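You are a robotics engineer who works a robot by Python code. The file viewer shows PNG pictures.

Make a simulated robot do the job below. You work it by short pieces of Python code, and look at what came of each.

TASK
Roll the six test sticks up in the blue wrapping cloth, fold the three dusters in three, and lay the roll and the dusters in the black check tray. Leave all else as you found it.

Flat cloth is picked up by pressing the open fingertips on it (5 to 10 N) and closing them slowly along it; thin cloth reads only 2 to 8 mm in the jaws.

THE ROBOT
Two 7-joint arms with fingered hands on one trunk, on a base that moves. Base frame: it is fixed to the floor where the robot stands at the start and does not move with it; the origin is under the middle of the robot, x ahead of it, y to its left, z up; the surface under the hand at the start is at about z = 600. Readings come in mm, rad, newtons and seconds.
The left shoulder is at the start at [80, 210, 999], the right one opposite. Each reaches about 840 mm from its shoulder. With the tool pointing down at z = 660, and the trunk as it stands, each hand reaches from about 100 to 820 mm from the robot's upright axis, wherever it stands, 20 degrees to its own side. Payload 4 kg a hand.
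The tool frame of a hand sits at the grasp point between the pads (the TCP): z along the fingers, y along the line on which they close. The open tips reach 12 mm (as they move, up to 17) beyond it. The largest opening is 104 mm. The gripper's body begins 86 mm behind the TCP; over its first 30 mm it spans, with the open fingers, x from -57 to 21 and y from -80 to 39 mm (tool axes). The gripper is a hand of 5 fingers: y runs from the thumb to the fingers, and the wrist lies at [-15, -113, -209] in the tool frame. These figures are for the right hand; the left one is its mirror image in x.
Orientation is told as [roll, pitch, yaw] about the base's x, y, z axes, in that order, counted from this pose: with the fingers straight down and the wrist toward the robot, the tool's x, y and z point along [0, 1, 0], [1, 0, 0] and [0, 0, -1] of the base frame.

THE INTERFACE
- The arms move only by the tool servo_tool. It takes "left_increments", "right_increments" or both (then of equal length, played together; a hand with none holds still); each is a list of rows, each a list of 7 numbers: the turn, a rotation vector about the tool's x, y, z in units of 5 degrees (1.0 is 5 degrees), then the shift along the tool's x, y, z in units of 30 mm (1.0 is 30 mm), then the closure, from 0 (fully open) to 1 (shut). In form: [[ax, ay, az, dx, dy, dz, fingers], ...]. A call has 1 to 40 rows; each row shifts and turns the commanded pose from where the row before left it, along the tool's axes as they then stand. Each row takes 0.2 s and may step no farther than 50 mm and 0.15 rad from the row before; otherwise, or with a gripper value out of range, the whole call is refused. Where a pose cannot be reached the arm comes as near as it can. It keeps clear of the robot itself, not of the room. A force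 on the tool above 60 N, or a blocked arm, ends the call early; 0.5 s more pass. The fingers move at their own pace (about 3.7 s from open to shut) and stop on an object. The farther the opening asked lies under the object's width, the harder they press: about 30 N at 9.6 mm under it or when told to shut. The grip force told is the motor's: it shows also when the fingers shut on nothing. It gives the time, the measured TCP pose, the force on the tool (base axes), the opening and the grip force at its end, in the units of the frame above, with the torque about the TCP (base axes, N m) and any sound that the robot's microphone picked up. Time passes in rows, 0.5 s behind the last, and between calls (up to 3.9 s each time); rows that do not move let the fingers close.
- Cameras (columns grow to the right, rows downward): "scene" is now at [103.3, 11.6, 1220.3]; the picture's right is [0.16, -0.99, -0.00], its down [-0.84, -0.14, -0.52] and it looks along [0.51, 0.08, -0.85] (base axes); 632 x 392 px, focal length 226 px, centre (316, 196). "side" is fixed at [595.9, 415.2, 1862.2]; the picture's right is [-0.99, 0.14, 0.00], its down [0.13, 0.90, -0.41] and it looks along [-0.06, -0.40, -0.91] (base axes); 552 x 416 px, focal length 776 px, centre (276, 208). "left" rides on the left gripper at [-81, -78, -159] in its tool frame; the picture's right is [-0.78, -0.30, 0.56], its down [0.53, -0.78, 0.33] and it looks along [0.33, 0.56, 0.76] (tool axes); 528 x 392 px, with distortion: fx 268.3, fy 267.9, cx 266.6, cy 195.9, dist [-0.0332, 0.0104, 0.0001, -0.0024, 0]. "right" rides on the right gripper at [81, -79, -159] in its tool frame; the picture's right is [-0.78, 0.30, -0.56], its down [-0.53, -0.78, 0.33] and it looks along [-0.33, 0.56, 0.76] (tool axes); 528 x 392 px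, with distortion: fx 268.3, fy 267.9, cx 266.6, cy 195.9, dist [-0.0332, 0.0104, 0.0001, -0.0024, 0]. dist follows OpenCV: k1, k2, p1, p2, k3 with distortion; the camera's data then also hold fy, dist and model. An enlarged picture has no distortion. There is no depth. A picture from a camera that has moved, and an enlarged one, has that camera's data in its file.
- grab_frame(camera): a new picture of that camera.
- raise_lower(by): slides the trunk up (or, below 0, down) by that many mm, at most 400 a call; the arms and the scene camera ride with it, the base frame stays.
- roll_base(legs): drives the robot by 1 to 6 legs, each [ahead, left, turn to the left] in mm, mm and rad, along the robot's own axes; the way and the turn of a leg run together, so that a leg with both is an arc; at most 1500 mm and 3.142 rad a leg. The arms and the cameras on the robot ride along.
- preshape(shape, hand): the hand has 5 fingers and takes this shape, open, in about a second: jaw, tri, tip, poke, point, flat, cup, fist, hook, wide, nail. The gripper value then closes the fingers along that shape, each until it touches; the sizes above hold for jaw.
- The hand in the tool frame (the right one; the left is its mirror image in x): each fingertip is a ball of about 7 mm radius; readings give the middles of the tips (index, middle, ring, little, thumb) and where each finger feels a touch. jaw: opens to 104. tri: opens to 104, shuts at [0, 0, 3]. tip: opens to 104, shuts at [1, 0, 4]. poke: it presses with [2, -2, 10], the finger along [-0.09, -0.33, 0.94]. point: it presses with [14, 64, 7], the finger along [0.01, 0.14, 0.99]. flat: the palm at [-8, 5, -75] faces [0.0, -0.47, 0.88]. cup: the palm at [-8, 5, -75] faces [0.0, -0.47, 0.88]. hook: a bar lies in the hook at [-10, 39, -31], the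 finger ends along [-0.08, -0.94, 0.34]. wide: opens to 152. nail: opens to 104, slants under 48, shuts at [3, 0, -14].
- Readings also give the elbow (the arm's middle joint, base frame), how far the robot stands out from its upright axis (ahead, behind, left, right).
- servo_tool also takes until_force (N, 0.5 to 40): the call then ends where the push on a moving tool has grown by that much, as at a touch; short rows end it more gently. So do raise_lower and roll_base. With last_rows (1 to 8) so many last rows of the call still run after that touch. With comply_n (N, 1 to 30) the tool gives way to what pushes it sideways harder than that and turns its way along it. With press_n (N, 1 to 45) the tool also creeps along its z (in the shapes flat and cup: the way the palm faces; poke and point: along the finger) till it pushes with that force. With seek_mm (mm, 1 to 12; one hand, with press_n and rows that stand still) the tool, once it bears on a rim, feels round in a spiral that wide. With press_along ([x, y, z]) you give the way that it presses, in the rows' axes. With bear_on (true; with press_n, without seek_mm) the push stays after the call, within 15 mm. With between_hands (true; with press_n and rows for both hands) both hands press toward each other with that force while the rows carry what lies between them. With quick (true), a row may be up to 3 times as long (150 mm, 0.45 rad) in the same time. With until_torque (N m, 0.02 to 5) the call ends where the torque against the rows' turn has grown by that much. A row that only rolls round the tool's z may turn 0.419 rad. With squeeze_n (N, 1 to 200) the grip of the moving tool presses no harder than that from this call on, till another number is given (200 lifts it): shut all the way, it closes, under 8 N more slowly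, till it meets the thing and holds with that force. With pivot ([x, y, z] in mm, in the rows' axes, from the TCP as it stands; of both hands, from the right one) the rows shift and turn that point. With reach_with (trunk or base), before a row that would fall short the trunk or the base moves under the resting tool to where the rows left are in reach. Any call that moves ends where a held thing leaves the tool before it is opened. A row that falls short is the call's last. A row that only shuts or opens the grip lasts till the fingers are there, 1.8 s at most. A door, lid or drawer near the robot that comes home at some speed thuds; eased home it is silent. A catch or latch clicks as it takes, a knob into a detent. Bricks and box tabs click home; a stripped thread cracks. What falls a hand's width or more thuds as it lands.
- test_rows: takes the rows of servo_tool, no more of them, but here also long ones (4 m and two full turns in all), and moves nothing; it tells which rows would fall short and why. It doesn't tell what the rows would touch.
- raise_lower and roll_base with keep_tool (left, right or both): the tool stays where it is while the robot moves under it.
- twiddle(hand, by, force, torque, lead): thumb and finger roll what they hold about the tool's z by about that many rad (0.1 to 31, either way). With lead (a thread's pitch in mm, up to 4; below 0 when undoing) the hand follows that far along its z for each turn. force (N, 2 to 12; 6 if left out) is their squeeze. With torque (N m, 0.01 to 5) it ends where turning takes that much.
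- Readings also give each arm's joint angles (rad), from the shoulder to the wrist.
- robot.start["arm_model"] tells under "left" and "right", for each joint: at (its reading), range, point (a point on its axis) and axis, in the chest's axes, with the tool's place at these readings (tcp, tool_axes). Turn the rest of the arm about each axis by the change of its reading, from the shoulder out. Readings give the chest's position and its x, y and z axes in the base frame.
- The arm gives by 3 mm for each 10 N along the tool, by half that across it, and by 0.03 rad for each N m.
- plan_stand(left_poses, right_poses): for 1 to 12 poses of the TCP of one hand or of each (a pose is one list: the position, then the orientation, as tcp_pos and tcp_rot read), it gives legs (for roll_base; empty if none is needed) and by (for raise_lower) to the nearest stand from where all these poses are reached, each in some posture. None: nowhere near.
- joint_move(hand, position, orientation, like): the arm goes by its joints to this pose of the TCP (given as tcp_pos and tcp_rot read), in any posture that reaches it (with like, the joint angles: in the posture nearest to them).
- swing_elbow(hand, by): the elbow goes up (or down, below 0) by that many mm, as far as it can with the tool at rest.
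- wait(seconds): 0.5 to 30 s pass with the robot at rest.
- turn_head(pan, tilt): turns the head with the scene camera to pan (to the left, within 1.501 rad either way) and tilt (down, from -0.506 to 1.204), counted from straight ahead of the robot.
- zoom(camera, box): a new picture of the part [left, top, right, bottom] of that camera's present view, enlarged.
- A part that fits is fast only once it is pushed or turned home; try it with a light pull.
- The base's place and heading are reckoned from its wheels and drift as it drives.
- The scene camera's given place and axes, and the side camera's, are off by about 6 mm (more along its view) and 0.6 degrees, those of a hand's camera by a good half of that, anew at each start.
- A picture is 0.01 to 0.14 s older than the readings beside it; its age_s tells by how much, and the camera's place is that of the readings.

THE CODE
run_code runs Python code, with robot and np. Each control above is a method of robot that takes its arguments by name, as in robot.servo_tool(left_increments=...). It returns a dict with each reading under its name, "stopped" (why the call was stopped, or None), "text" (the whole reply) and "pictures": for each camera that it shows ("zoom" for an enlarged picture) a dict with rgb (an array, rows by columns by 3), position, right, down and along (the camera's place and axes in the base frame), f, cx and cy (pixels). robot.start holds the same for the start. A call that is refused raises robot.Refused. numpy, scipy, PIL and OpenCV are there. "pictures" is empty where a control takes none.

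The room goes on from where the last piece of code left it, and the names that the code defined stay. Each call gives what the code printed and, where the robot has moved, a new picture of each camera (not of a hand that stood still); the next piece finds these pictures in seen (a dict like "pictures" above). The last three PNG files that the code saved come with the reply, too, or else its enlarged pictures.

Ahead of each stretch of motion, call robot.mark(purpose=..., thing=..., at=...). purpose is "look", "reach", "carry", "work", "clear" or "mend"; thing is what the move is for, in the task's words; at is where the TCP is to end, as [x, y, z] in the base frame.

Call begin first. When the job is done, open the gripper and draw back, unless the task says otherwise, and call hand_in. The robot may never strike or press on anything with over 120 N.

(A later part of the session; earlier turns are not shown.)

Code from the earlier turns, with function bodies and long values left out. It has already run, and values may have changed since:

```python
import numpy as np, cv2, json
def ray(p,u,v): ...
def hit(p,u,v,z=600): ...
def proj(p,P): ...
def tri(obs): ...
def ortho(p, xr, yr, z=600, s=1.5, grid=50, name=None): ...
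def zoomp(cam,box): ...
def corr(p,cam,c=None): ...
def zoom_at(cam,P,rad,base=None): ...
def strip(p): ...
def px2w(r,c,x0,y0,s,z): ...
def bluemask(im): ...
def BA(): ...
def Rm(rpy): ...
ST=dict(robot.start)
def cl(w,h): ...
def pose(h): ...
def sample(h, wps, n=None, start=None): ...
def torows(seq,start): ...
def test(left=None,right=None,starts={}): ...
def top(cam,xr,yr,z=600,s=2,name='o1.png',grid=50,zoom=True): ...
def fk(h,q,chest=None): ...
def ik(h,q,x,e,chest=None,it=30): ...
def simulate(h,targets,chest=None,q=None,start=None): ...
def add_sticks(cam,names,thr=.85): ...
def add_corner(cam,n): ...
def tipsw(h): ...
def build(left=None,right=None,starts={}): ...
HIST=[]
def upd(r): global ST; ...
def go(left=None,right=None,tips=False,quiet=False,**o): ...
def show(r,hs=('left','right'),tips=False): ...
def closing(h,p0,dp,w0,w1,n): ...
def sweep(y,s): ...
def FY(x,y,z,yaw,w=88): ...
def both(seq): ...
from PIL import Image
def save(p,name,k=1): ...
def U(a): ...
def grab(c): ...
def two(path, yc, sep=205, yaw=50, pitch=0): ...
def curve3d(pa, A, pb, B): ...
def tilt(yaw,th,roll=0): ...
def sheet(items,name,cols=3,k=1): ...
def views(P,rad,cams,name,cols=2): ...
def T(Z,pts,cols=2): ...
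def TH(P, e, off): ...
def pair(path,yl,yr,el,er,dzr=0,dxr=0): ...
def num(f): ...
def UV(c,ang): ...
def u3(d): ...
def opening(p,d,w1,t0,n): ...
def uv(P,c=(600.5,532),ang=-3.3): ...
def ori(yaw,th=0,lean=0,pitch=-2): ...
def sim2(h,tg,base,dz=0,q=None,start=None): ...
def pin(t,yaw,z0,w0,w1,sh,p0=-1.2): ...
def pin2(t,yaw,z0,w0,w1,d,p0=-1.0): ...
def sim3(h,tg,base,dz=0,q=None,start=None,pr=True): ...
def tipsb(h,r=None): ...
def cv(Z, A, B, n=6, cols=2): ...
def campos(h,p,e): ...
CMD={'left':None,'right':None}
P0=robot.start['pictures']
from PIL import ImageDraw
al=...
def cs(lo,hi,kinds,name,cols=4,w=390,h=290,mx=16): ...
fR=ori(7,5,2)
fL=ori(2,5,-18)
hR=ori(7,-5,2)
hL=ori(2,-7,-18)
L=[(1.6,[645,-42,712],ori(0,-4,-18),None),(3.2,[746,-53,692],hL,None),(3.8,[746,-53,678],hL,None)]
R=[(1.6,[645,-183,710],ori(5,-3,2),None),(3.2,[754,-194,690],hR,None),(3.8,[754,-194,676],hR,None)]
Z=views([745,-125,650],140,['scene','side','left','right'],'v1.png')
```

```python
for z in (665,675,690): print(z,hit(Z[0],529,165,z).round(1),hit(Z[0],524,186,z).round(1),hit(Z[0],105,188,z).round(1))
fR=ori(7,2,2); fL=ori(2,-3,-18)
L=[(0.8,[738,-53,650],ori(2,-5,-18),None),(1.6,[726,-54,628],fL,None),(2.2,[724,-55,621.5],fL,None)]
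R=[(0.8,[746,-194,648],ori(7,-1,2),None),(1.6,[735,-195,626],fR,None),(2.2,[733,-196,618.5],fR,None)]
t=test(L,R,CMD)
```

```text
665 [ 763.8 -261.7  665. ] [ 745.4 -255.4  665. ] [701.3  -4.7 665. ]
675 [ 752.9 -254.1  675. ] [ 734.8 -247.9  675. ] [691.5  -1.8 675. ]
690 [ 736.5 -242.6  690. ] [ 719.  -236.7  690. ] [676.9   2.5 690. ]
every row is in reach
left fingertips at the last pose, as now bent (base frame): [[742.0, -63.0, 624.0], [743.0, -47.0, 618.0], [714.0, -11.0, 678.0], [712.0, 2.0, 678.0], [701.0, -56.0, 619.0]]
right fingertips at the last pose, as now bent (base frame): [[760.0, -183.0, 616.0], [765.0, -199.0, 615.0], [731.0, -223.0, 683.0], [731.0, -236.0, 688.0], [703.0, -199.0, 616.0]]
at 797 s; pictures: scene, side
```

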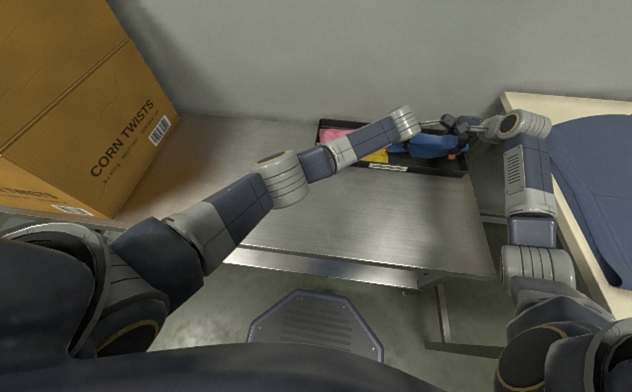

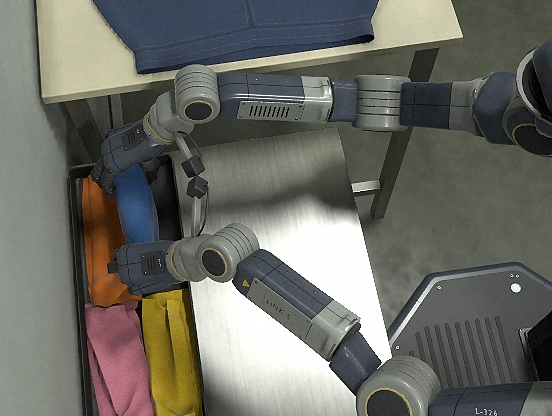

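```python
L=[(0.8,[738,-49,650],ori(2,-5,-18),None),(1.6,[726,-50,628],fL,None),(2.2,[724,-53,621.5],fL,None)]
R=[(0.8,[746,-190,648],ori(7,-1,2),None),(1.6,[735,-191,626],fR,None),(2.2,[733,-194,618.5],fR,None)]
r=go(L,R,tips=True)
Z=views([735,-125,620],140,['scene','side','left','right'],'v1.png')
```

```text
t 803.8 stopped None
  left [723.9, -52.2, 624.4] [-18.3  -4.9   2.4] err [-0.1  0.8  2.9] F [0.2, -0.9, 1.8] w 24.0 gf 16.2 touch [[-7.7, 13.9, 3.8], [9.3, 13.4, 4.3], None, None, [-0.2, -17.8, 3.3]]
   tips [[-8.3, 18.4, 4.2], [0.5, -23.3, 3.2]] j [-0.459, 1.121, -0.913, 0.457, 0.286, -0.764, 1.211] elb [395.0, 251.0, 840.0]
  right [733.0, -193.1, 620.4] [ 2.5 -0.5  7.1] err [0.  0.9 1.9] F [-1.6, 1.3, 3.7] w 41.9 gf 16.1 touch [[9.4, 23.5, 3.9], None, None, None, [0.0, -23.9, 2.7]]
   tips [[8.7, 29.0, 3.9], [1.4, -28.5, 3.2]] j [0.66, 0.908, -0.747, 0.925, 0.754, -1.028, -0.237] elb [322.0, -216.0, 786.0]
at 805 s; pictures: scene, right, left, side, v1.png
```

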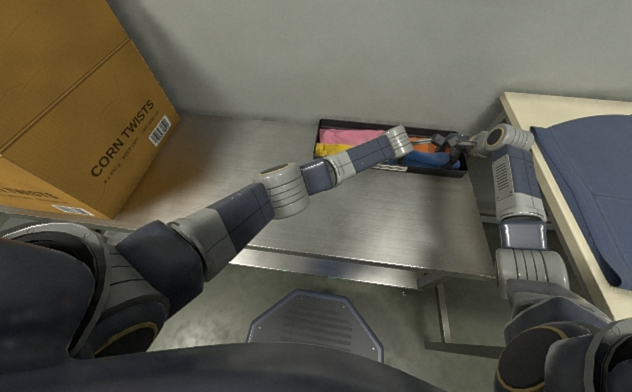

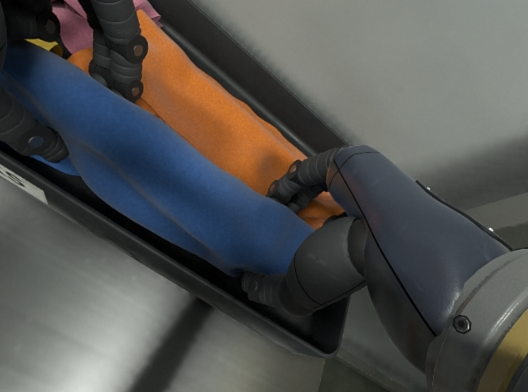

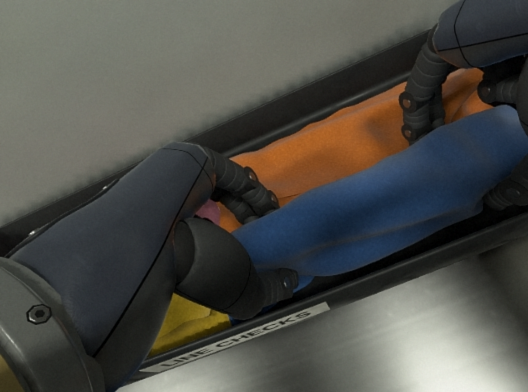

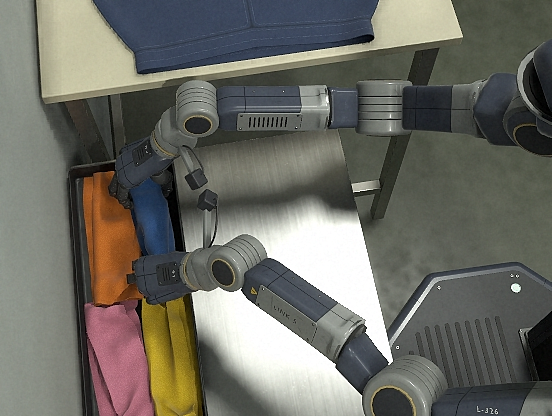

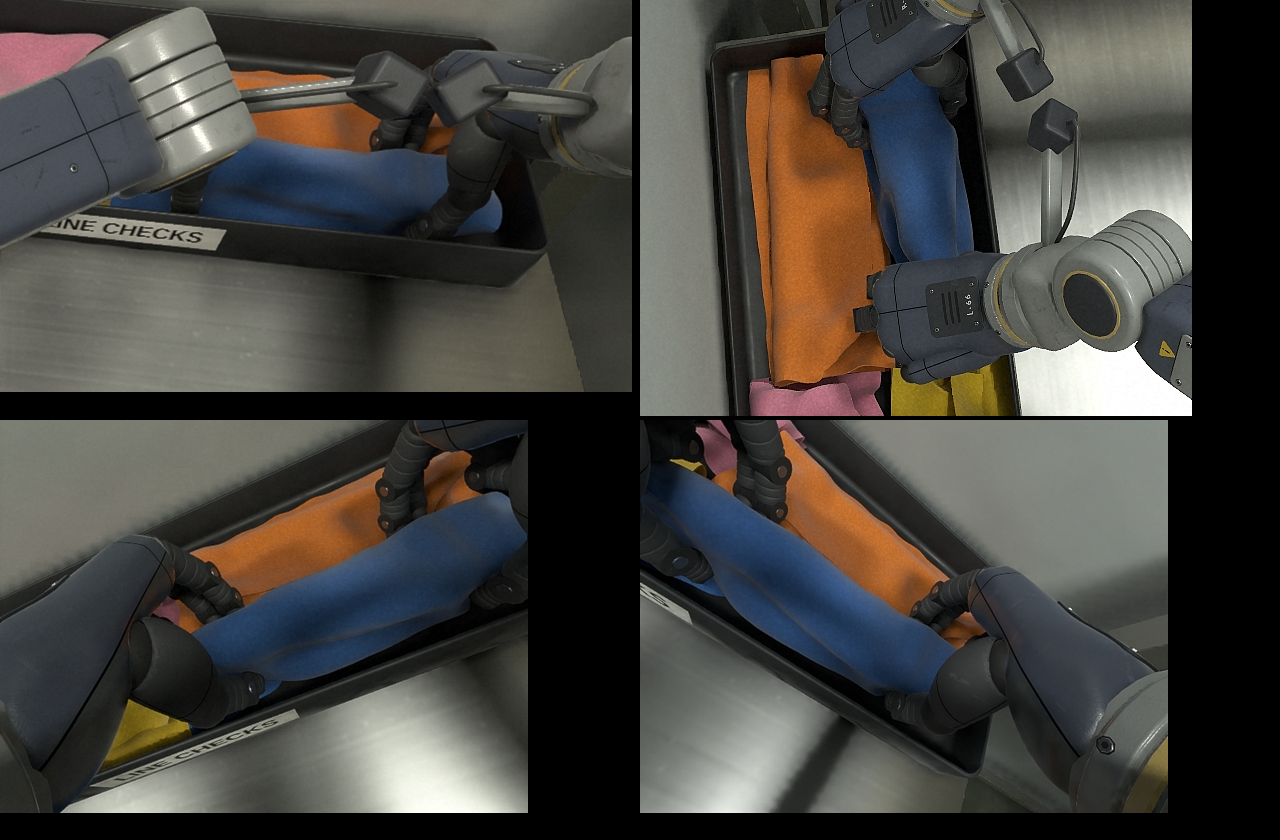

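```python
robot.mark(purpose='clear',thing='roll of test sticks',at=[738,-190,690])
L=[(0.2,[725,-53,623.5],None,30),(0.4,[727,-53,624],None,37),(0.6,[729,-53,625],None,44),(1.0,[730,-53,627],None,48),(1.6,[729,-52,642],None,64),(2.6,[729,-48,690],None,70)]
R=[(0.2,[735,-194,620],None,47),(0.4,[738,-193.5,621],None,52),(0.6,[740,-193,622],None,56),(1.0,[741,-193,625],None,58),(1.6,[739,-192,641],None,70),(2.6,[738,-189,690],ori(7,0,0),74)]
r=go(L,R,tips=True)
Z=views([735,-125,620],140,['scene','side','left','right'],'v1.png')
```

```text
t 808.0 stopped None
  left [728.0, -47.4, 692.7] [-18.3  -4.4   2.5] err [-1.   0.6  2.7] F [-1.2, -1.0, 0.1] w 71.3 gf 0.0 touch None
   tips [[-8.5, 42.2, 3.5], [0.5, -43.2, 2.1]] j [-0.389, 1.189, -0.908, 0.616, 0.354, -0.942, 1.15] elb [410.0, 265.0, 858.0]
  right [737.2, -188.8, 690.9] [ 0.3 -1.8  7. ] err [-0.8  0.2  0.9] F [-0.2, -0.3, -2.0] w 74.5 gf 0.1 touch None
   tips [[9.1, 44.4, 3.3], [-0.2, -45.1, 2.7]] j [0.675, 0.991, -0.757, 1.059, 0.73, -1.161, -0.134] elb [331.0, -228.0, 805.0]
at 808 s; pictures: scene, right, left, side, v1.png
```

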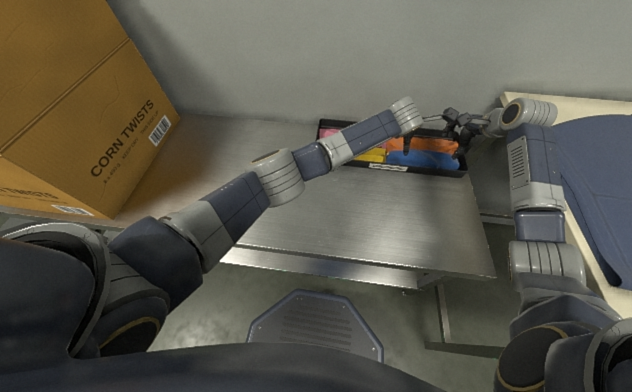

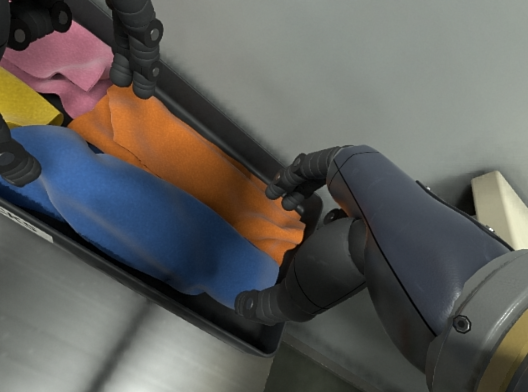

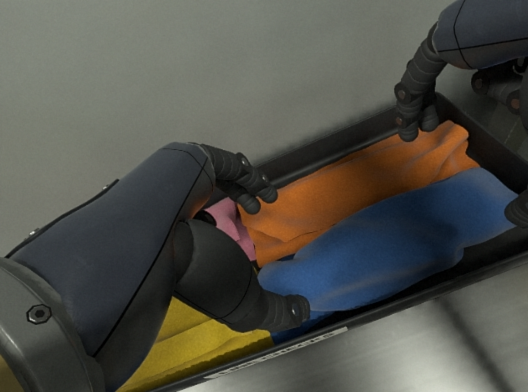

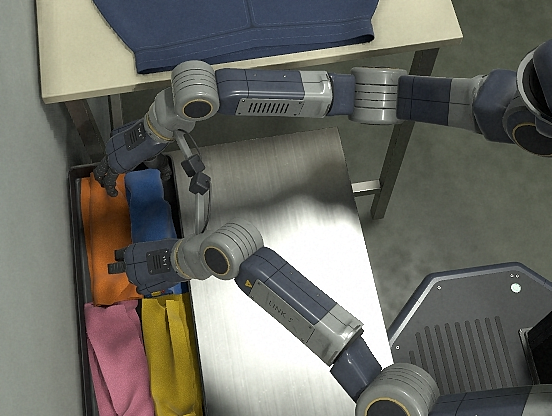

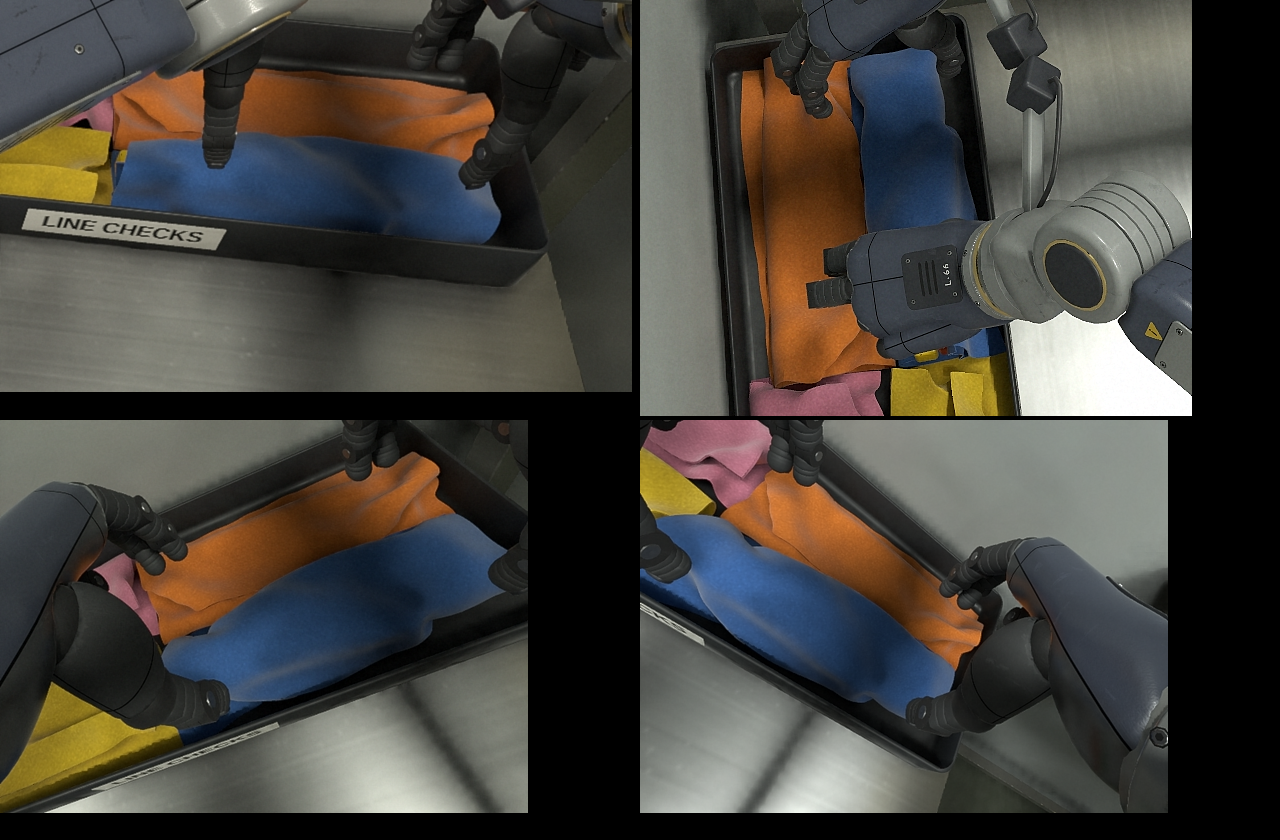

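```python
robot.mark(purpose='clear',thing='roll of test sticks',at=[570,-70,770])
L=[(1.0,[700,40,730],ori(-15,-3,-12),90),(2.6,[610,200,760],ori(-40,0,0),104)]
R=[(0.6,[728,-176,712],ori(7,0,0),84),(1.4,[670,-115,742],ori(12,0,0),96),(2.6,[570,-60,770],ori(15,0,0),104)]
sim3('right',[(w[1],w[2]) for w in R],ST['robot x, y, heading'])
t=test(L,R,CMD)
```

```text
r [ 728. -176.  712.] [ 0. -2.  7.] err 0.000 elb [ 332. -231.  805.] ymin -231 wr [ 610. -206.  917.] q [ 0.68  0.99 -0.76  1.14  0.71 -1.22 -0.08]
r [ 670. -115.  742.] [ 0. -2. 12.] err 0.000 elb [ 313. -229.  786.] ymin -231 wr [ 555. -155.  947.] q [ 0.73  0.91 -0.81  1.49  0.69 -1.41  0.03]
r [570. -60. 770.] [ 0. -2. 15.] err 0.000 elb [ 283. -223.  760.] ymin -229 wr [ 457. -106.  975.] q [ 0.8   0.79 -0.86  1.93  0.66 -1.66  0.19]
every row is in reach
left fingertips at the last pose, as now bent (base frame): [[635.0, 167.0, 758.0], [647.0, 181.0, 758.0], [618.0, 226.0, 815.0], [624.0, 236.0, 822.0], [576.0, 228.0, 755.0]]
right fingertips at the last pose, as now bent (base frame): [[610.0, -40.0, 769.0], [615.0, -57.0, 769.0], [567.0, -87.0, 826.0], [569.0, -98.0, 833.0], [526.0, -72.0, 766.0]]
at 808 s; pictures: scene, side
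```

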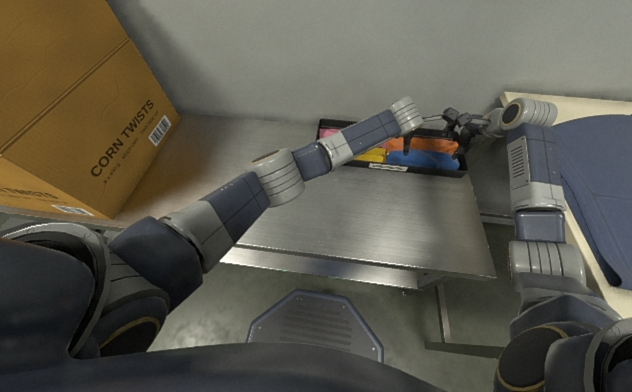

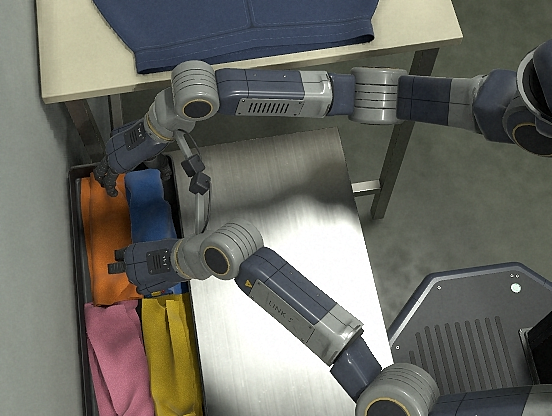

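```python
robot.mark(purpose='clear',thing='roll of test sticks',at=[500,-75,720])
L=[(1.0,[700,40,730],ori(-15,-3,-12),90),(3.0,[580,240,740],ori(-40,0,0),104)]
R=[(0.6,[728,-176,712],ori(7,0,0),84),(1.4,[670,-115,735],ori(10,0,0),96),(3.0,[500,-75,720],ori(10,0,0),104)]
sim3('right',[(w[1],w[2]) for w in R],ST['robot x, y, heading'])
r=go(L,R,tips=True)
Z=views([765,-10,615],260,['scene','side','left','right'],'v1.png')
q=top('side',(650,880),(-280,200),z=612,s=2.6,name='o1.png',grid=50)
Ze=views([725,-15,618],45,['scene','side','left','right'],'v2.png')
```

```text
r [ 728. -176.  712.] [ 0. -2.  7.] err 0.000 elb [ 332. -231.  805.] ymin -231 wr [ 610. -206.  917.] q [ 0.68  0.99 -0.76  1.14  0.71 -1.22 -0.08]
r [ 670. -115.  735.] [-0. -2. 10.] err 0.000 elb [ 310. -227.  782.] ymin -231 wr [ 554. -151.  940.] q [ 0.72  0.89 -0.81  1.5   0.65 -1.4   0.07]
r [500. -75. 720.] [-0. -2. 10.] err 0.000 elb [ 191. -175.  703.] ymin -226 wr [ 384. -111.  925.] q [ 1.07  0.42 -1.01  2.18  0.44 -1.66  0.07]
t 812.2 stopped None
  left [578.7, 240.0, 740.1] [  0.1  -2.5 -39.8] err [-1.3  0.   0.1] F [0.4, -1.5, -0.4] w 97.7 gf 0.1 touch None
   tips [[-9.0, 59.7, 2.9], [-0.5, -59.8, 1.6]] j [0.689, 0.887, -1.072, 1.791, 0.876, -1.401, 0.033] elb [314.0, 512.0, 785.0]
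  right [500.1, -75.2, 721.0] [ 0.2 -2.1  9.9] err [ 0.1 -0.2  1. ] F [-1.4, 0.2, 0.4] w 102.9 gf 0.2 touch None
   tips [[8.9, 56.5, 3.0], [-0.2, -58.6, 2.0]] j [1.082, 0.428, -1.019, 2.182, 0.456, -1.663, 0.073] elb [189.0, -175.0, 704.0]
at 815 s; pictures: scene, right, left, side, v1.png, o1.png, v2.png
```

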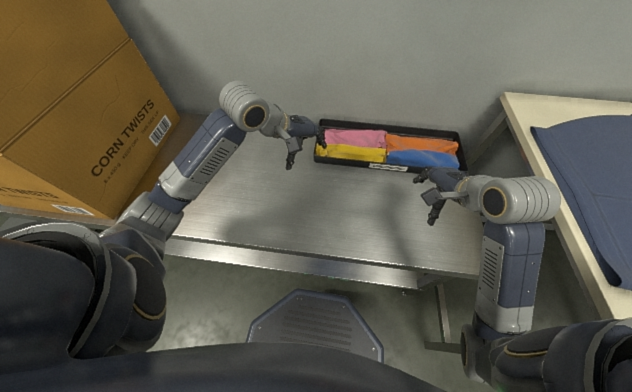

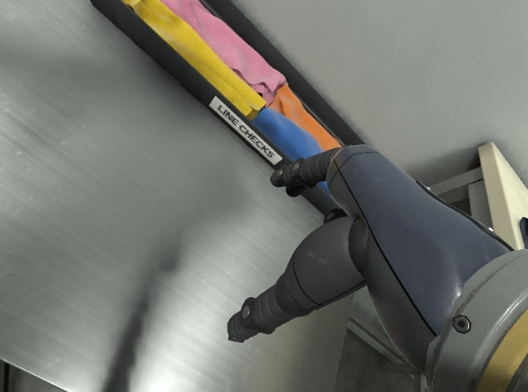

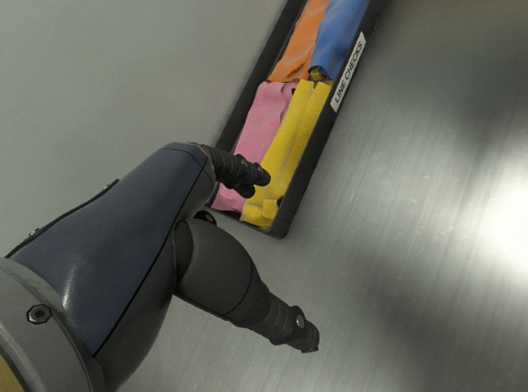

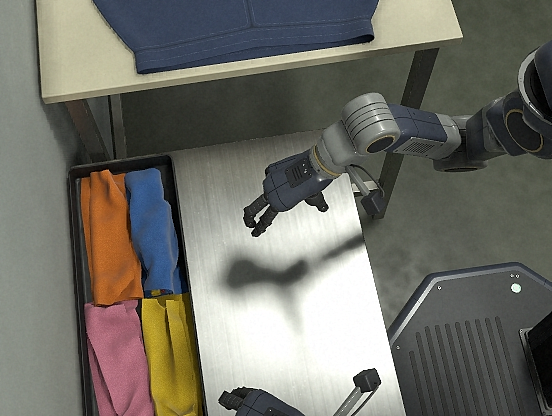

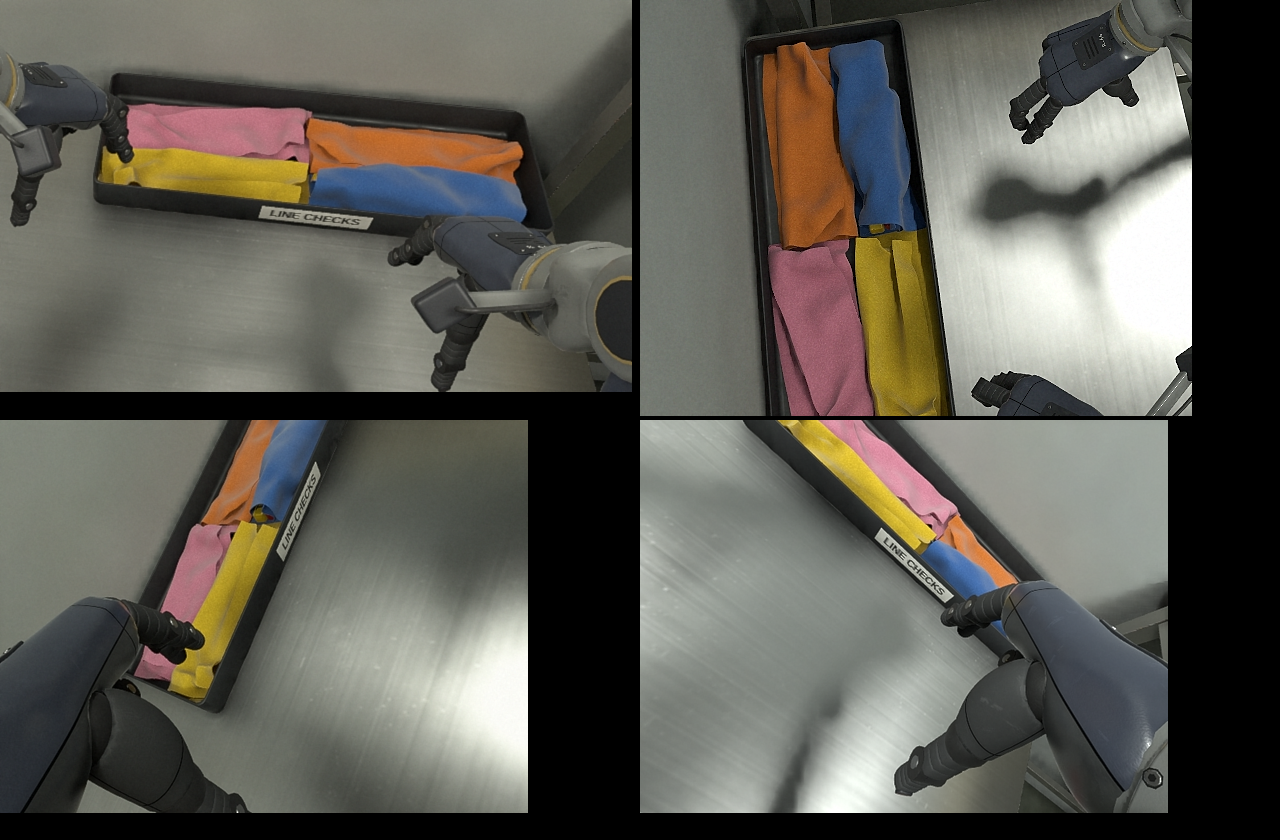

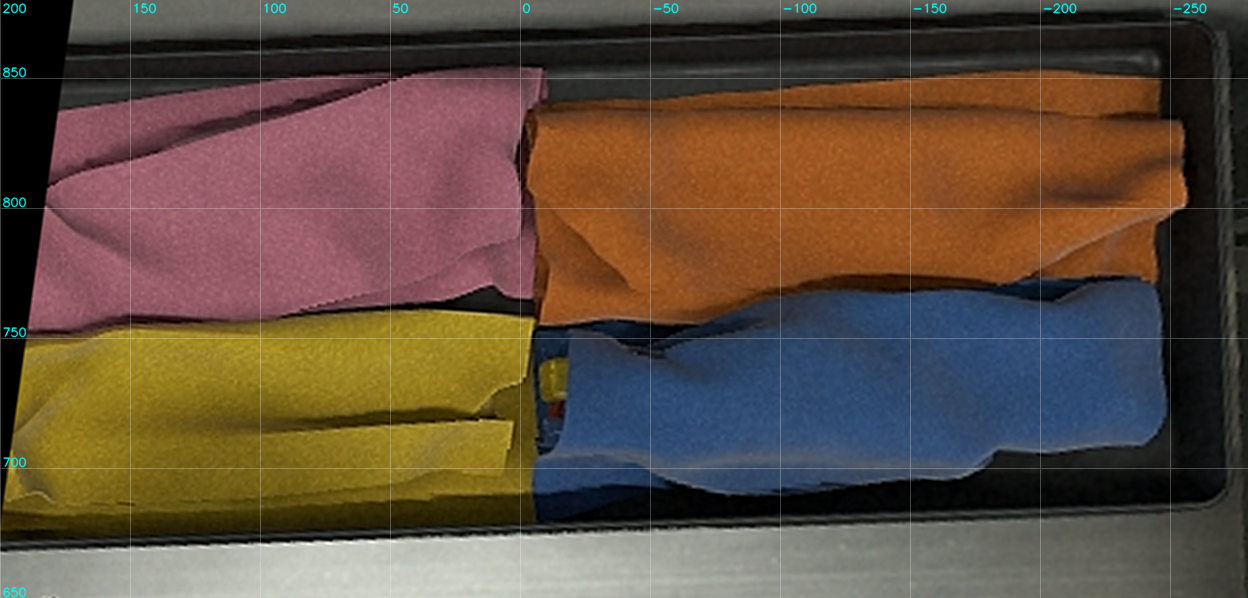

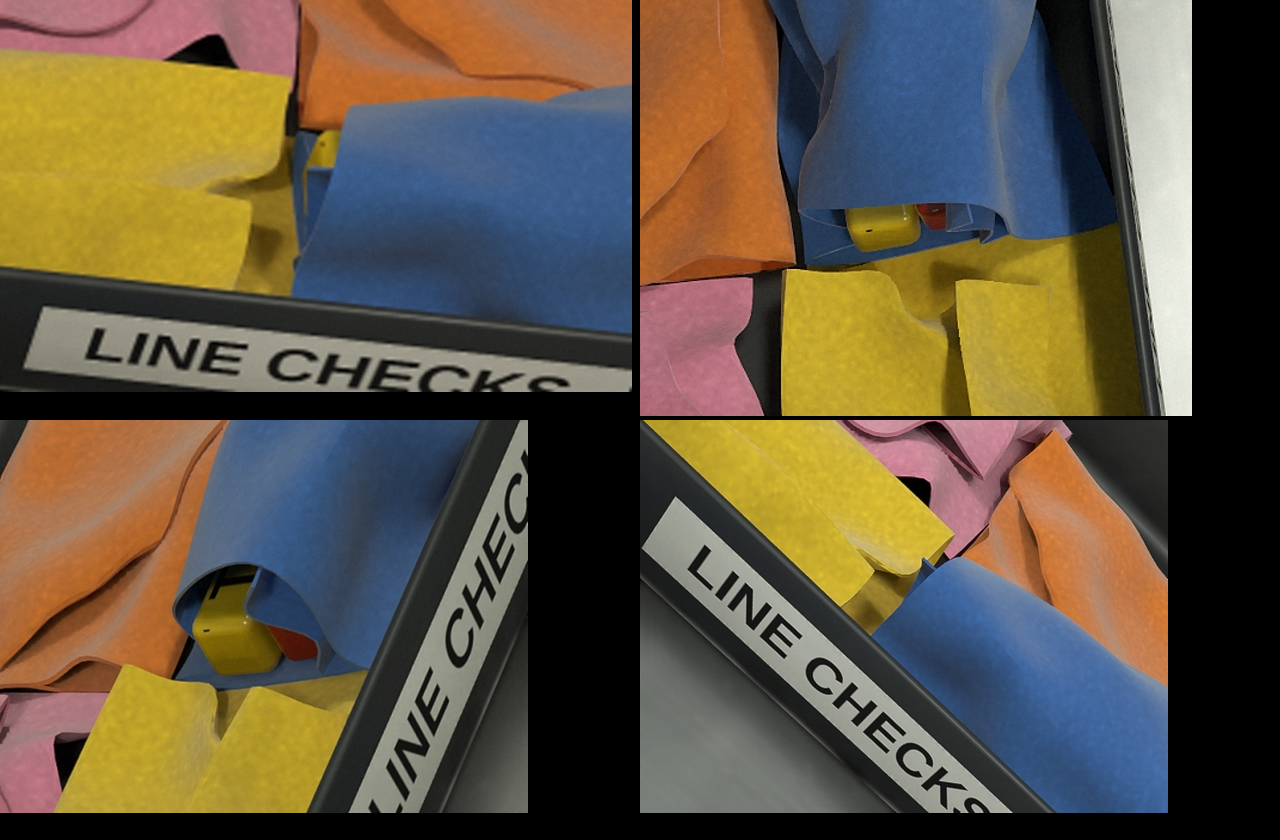

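```python
za=zoom_at('left',[732,-14,622],22); zb=zoom_at('side',[732,-14,622],26)
def gam(p,g=0.55):
    q=dict(p); q['rgb']=(255*(p['rgb']/255.)**g).astype(np.uint8); return q
sheet([gam(za),gam(zb)],'v1.png',2)
cs(336,400,['zoom'],'v2.png',cols=4,w=390,h=290,mx=16)
ps=grab('scene'); save(gam(ps,0.7),'v3.png',2)
```

```text
32
at 819 s; pictures: v1.png, v2.png, v3.png
```

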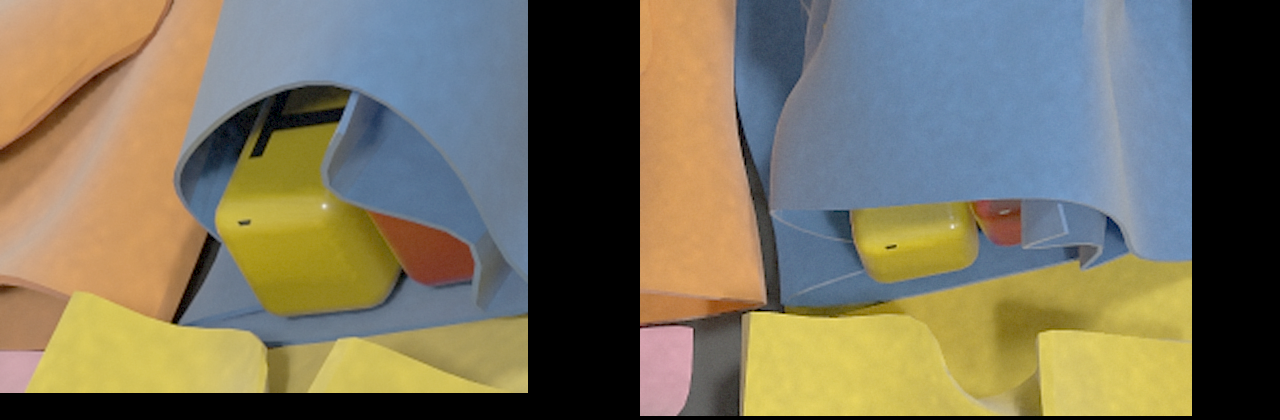

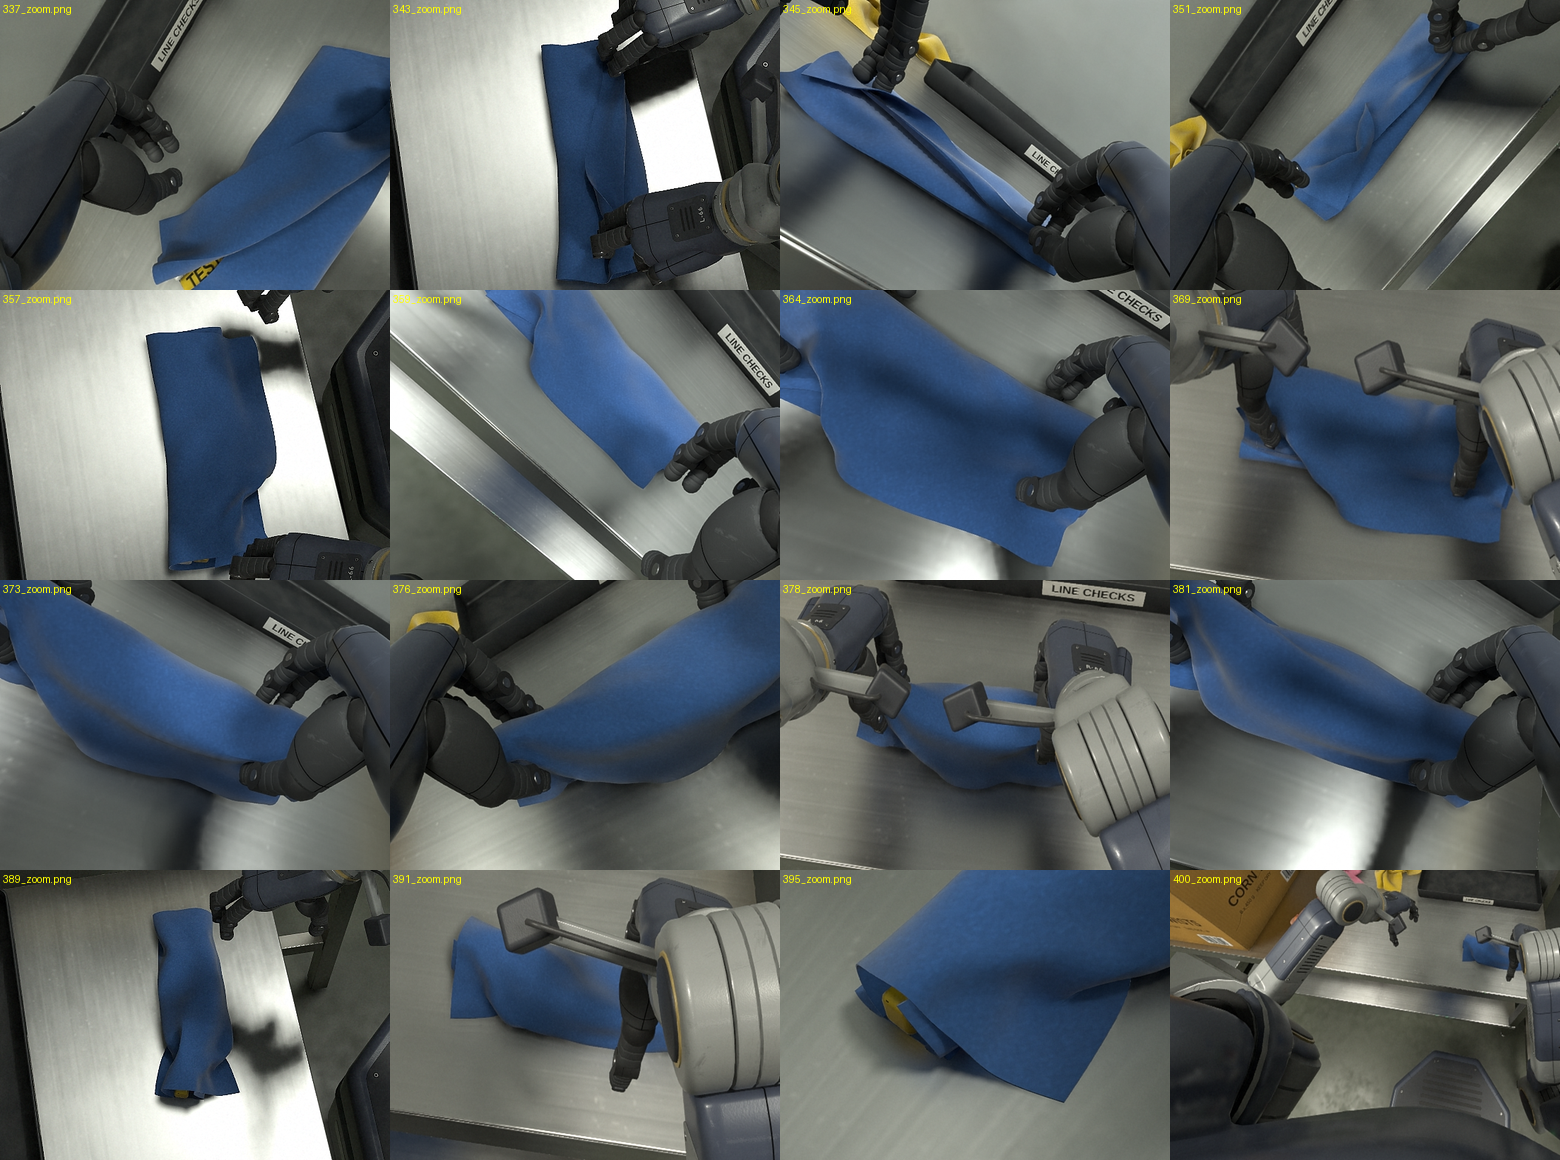

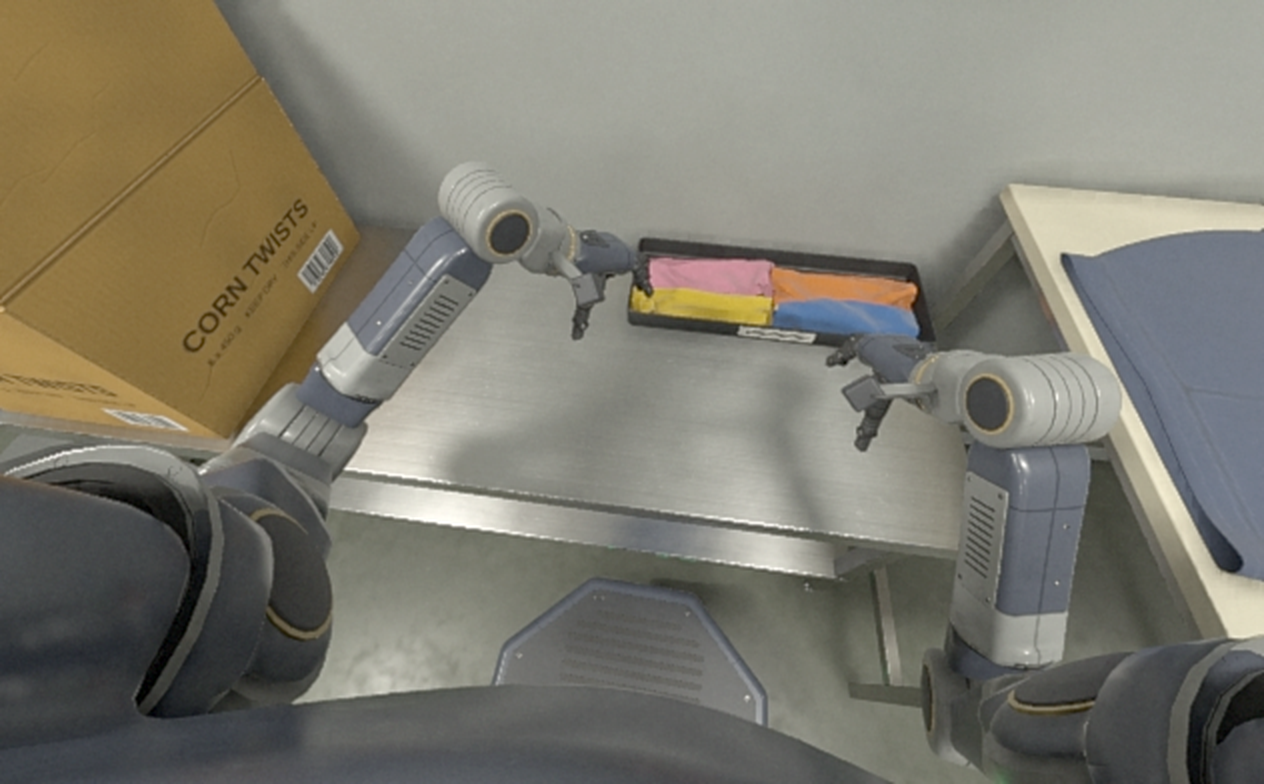

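```python
sel=[f for f in al if f.split('_')[0].isdigit() and 355<=int(f.split('_')[0])<=402 and ('side' in f or 'scene' in f) and 'zoom' not in f]
print(sel)
sd=[f for f in sel if 'side' in f][:8]; sn=[f for f in sel if 'scene' in f][:8]
W=Image.new('RGB',(4*400,4*300))
for i,f in enumerate(sd):
    im=Image.open('pics/'+f).convert('RGB').crop((140,130,540,416)); ImageDraw.Draw(im).text((3,3),f,fill=(255,0,0)); W.paste(im,(i%4*400,i//4*300))
for i,f in enumerate(sn):
    im=Image.open('pics/'+f).convert('RGB').crop((200,110,500,335)).resize((400,300),Image.LANCZOS); ImageDraw.Draw(im).text((3,3),f,fill=(255,0,0)); W.paste(im,(i%4*400,600+i//4*300))
W.save('v1.png')
print([k for k in ST if 'sound' in k.lower() or 'thud' in k.lower() or 'hear' in k.lower()])
print([ (h['t'],l) for h in HIST for l in h['text'].split('\n') if 'thud' in l or 'sound' in l])
W=Image.new('RGB',(1280,840))
for i,f in enumerate(['357_zoom.png','389_zoom.png','395_zoom.png','398_zoom.png']):
    W.paste(Image.open('pics/'+f).convert('RGB'),(i%2*640,i//2*420))
W.save('v2.png')
```

```text
['356_side.png', '360_side.png', '360_scene.png', '365_side.png', '365_scene.png', '367_scene.png', '367_side.png', '375_side.png', '375_scene.png', '382_side.png', '384_scene.png', '384_side.png', '388_side.png', '392_side.png', '392_scene.png', '393_side.png', '397_side.png', '399_side.png', '399_scene.png', '401_scene.png', '402_scene.png']
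[]
[]
at 819 s; pictures: v1.png, v2.png
```

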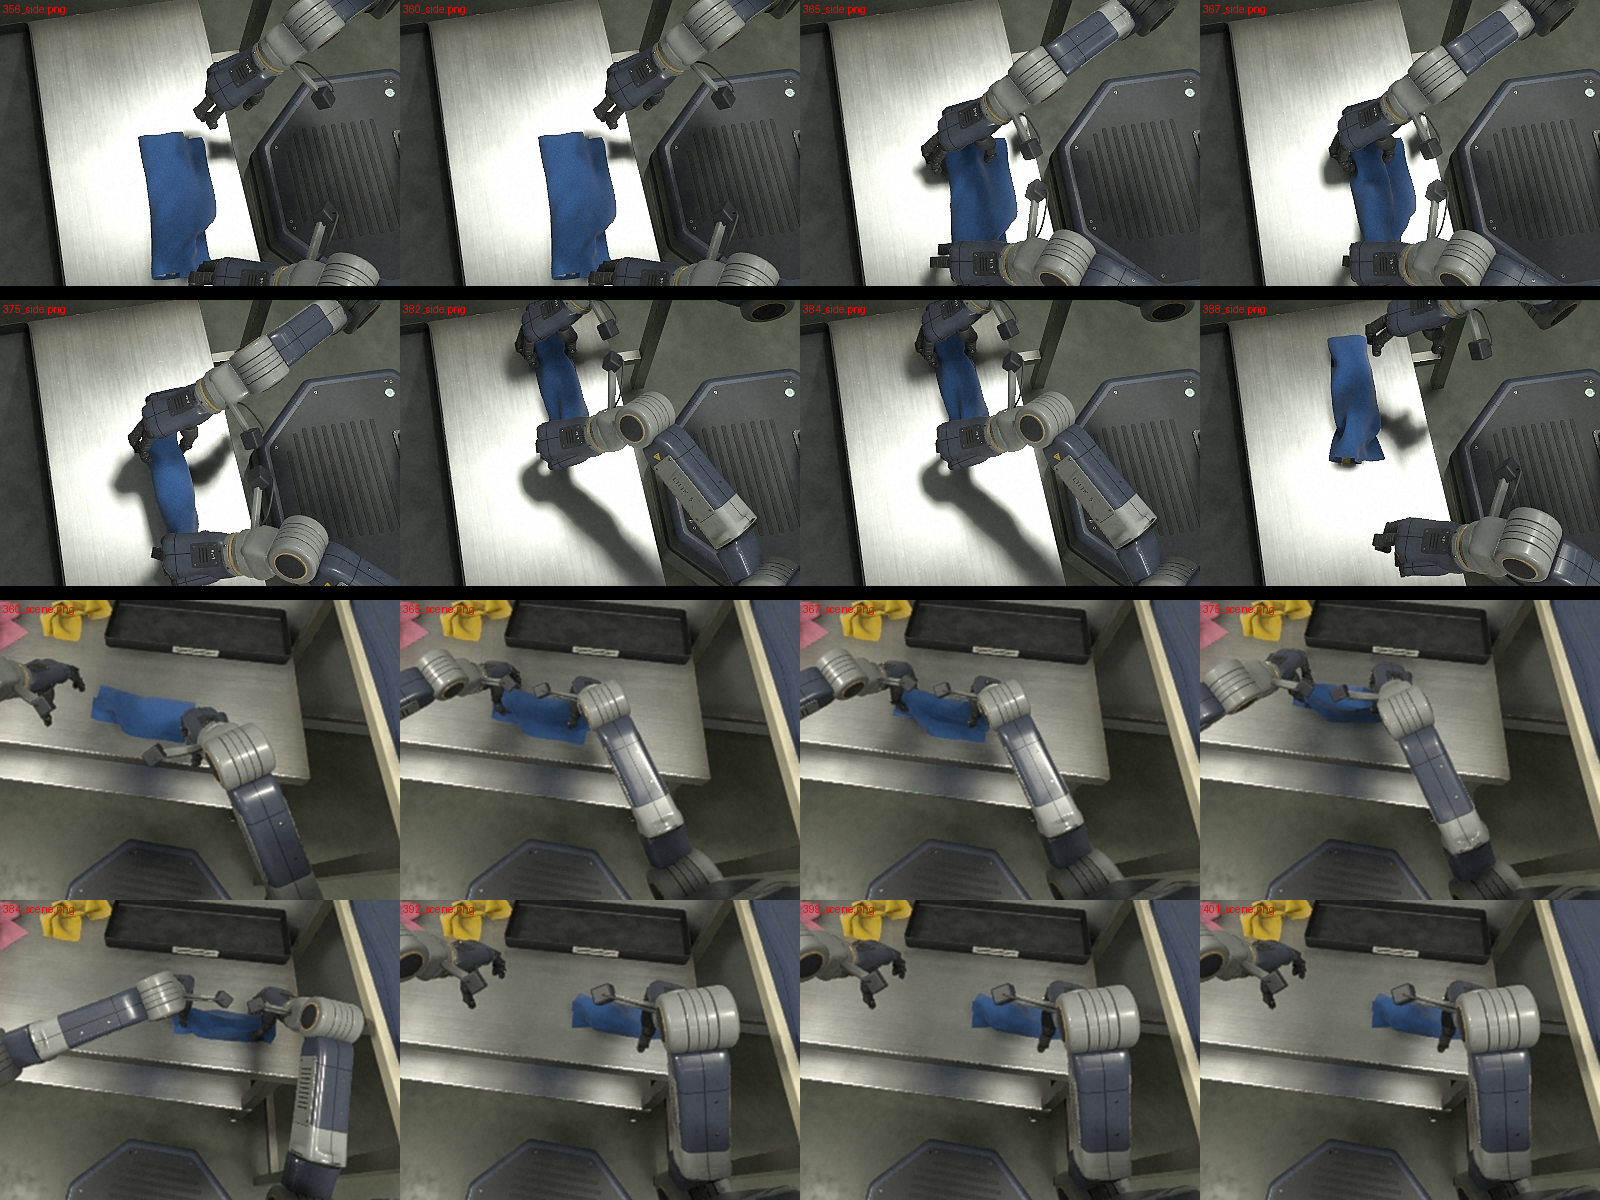

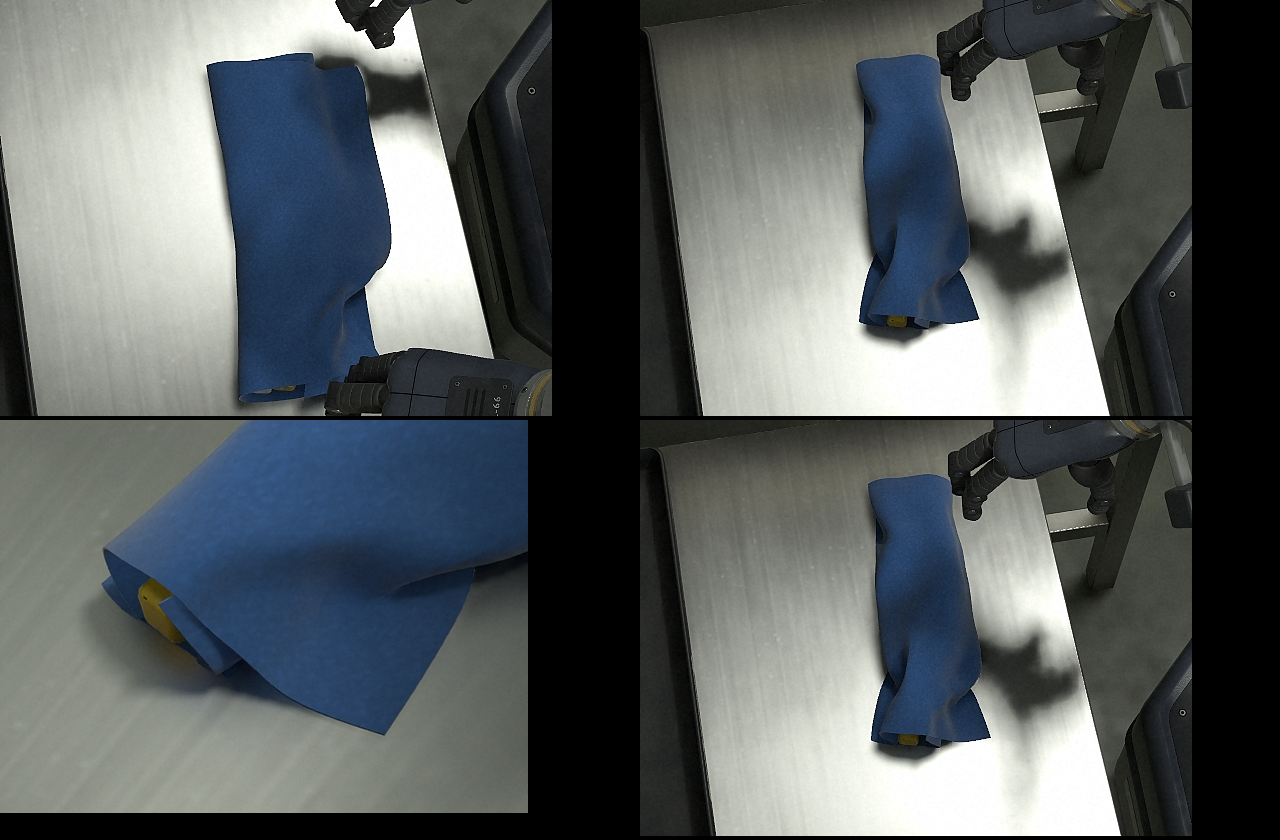

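```python
a=P0['side']['rgb']; b=grab('side')['rgb']
bl=(0.5*a+0.5*b).astype(np.uint8)
Image.fromarray(bl).resize((1104,832),Image.LANCZOS).save('v1.png')
z=zoom_at('scene',[765,-10,615],250); save(z,'v2.png',2)
print(ST['left_grip_width'],ST['right_grip_width'],ST['left_tcp_pos'],ST['right_tcp_pos'])
```

```text
97.7 102.9 [578.7, 240.0, 740.1] [500.1, -75.2, 721.0]
at 822 s; pictures: v1.png, v2.png
```

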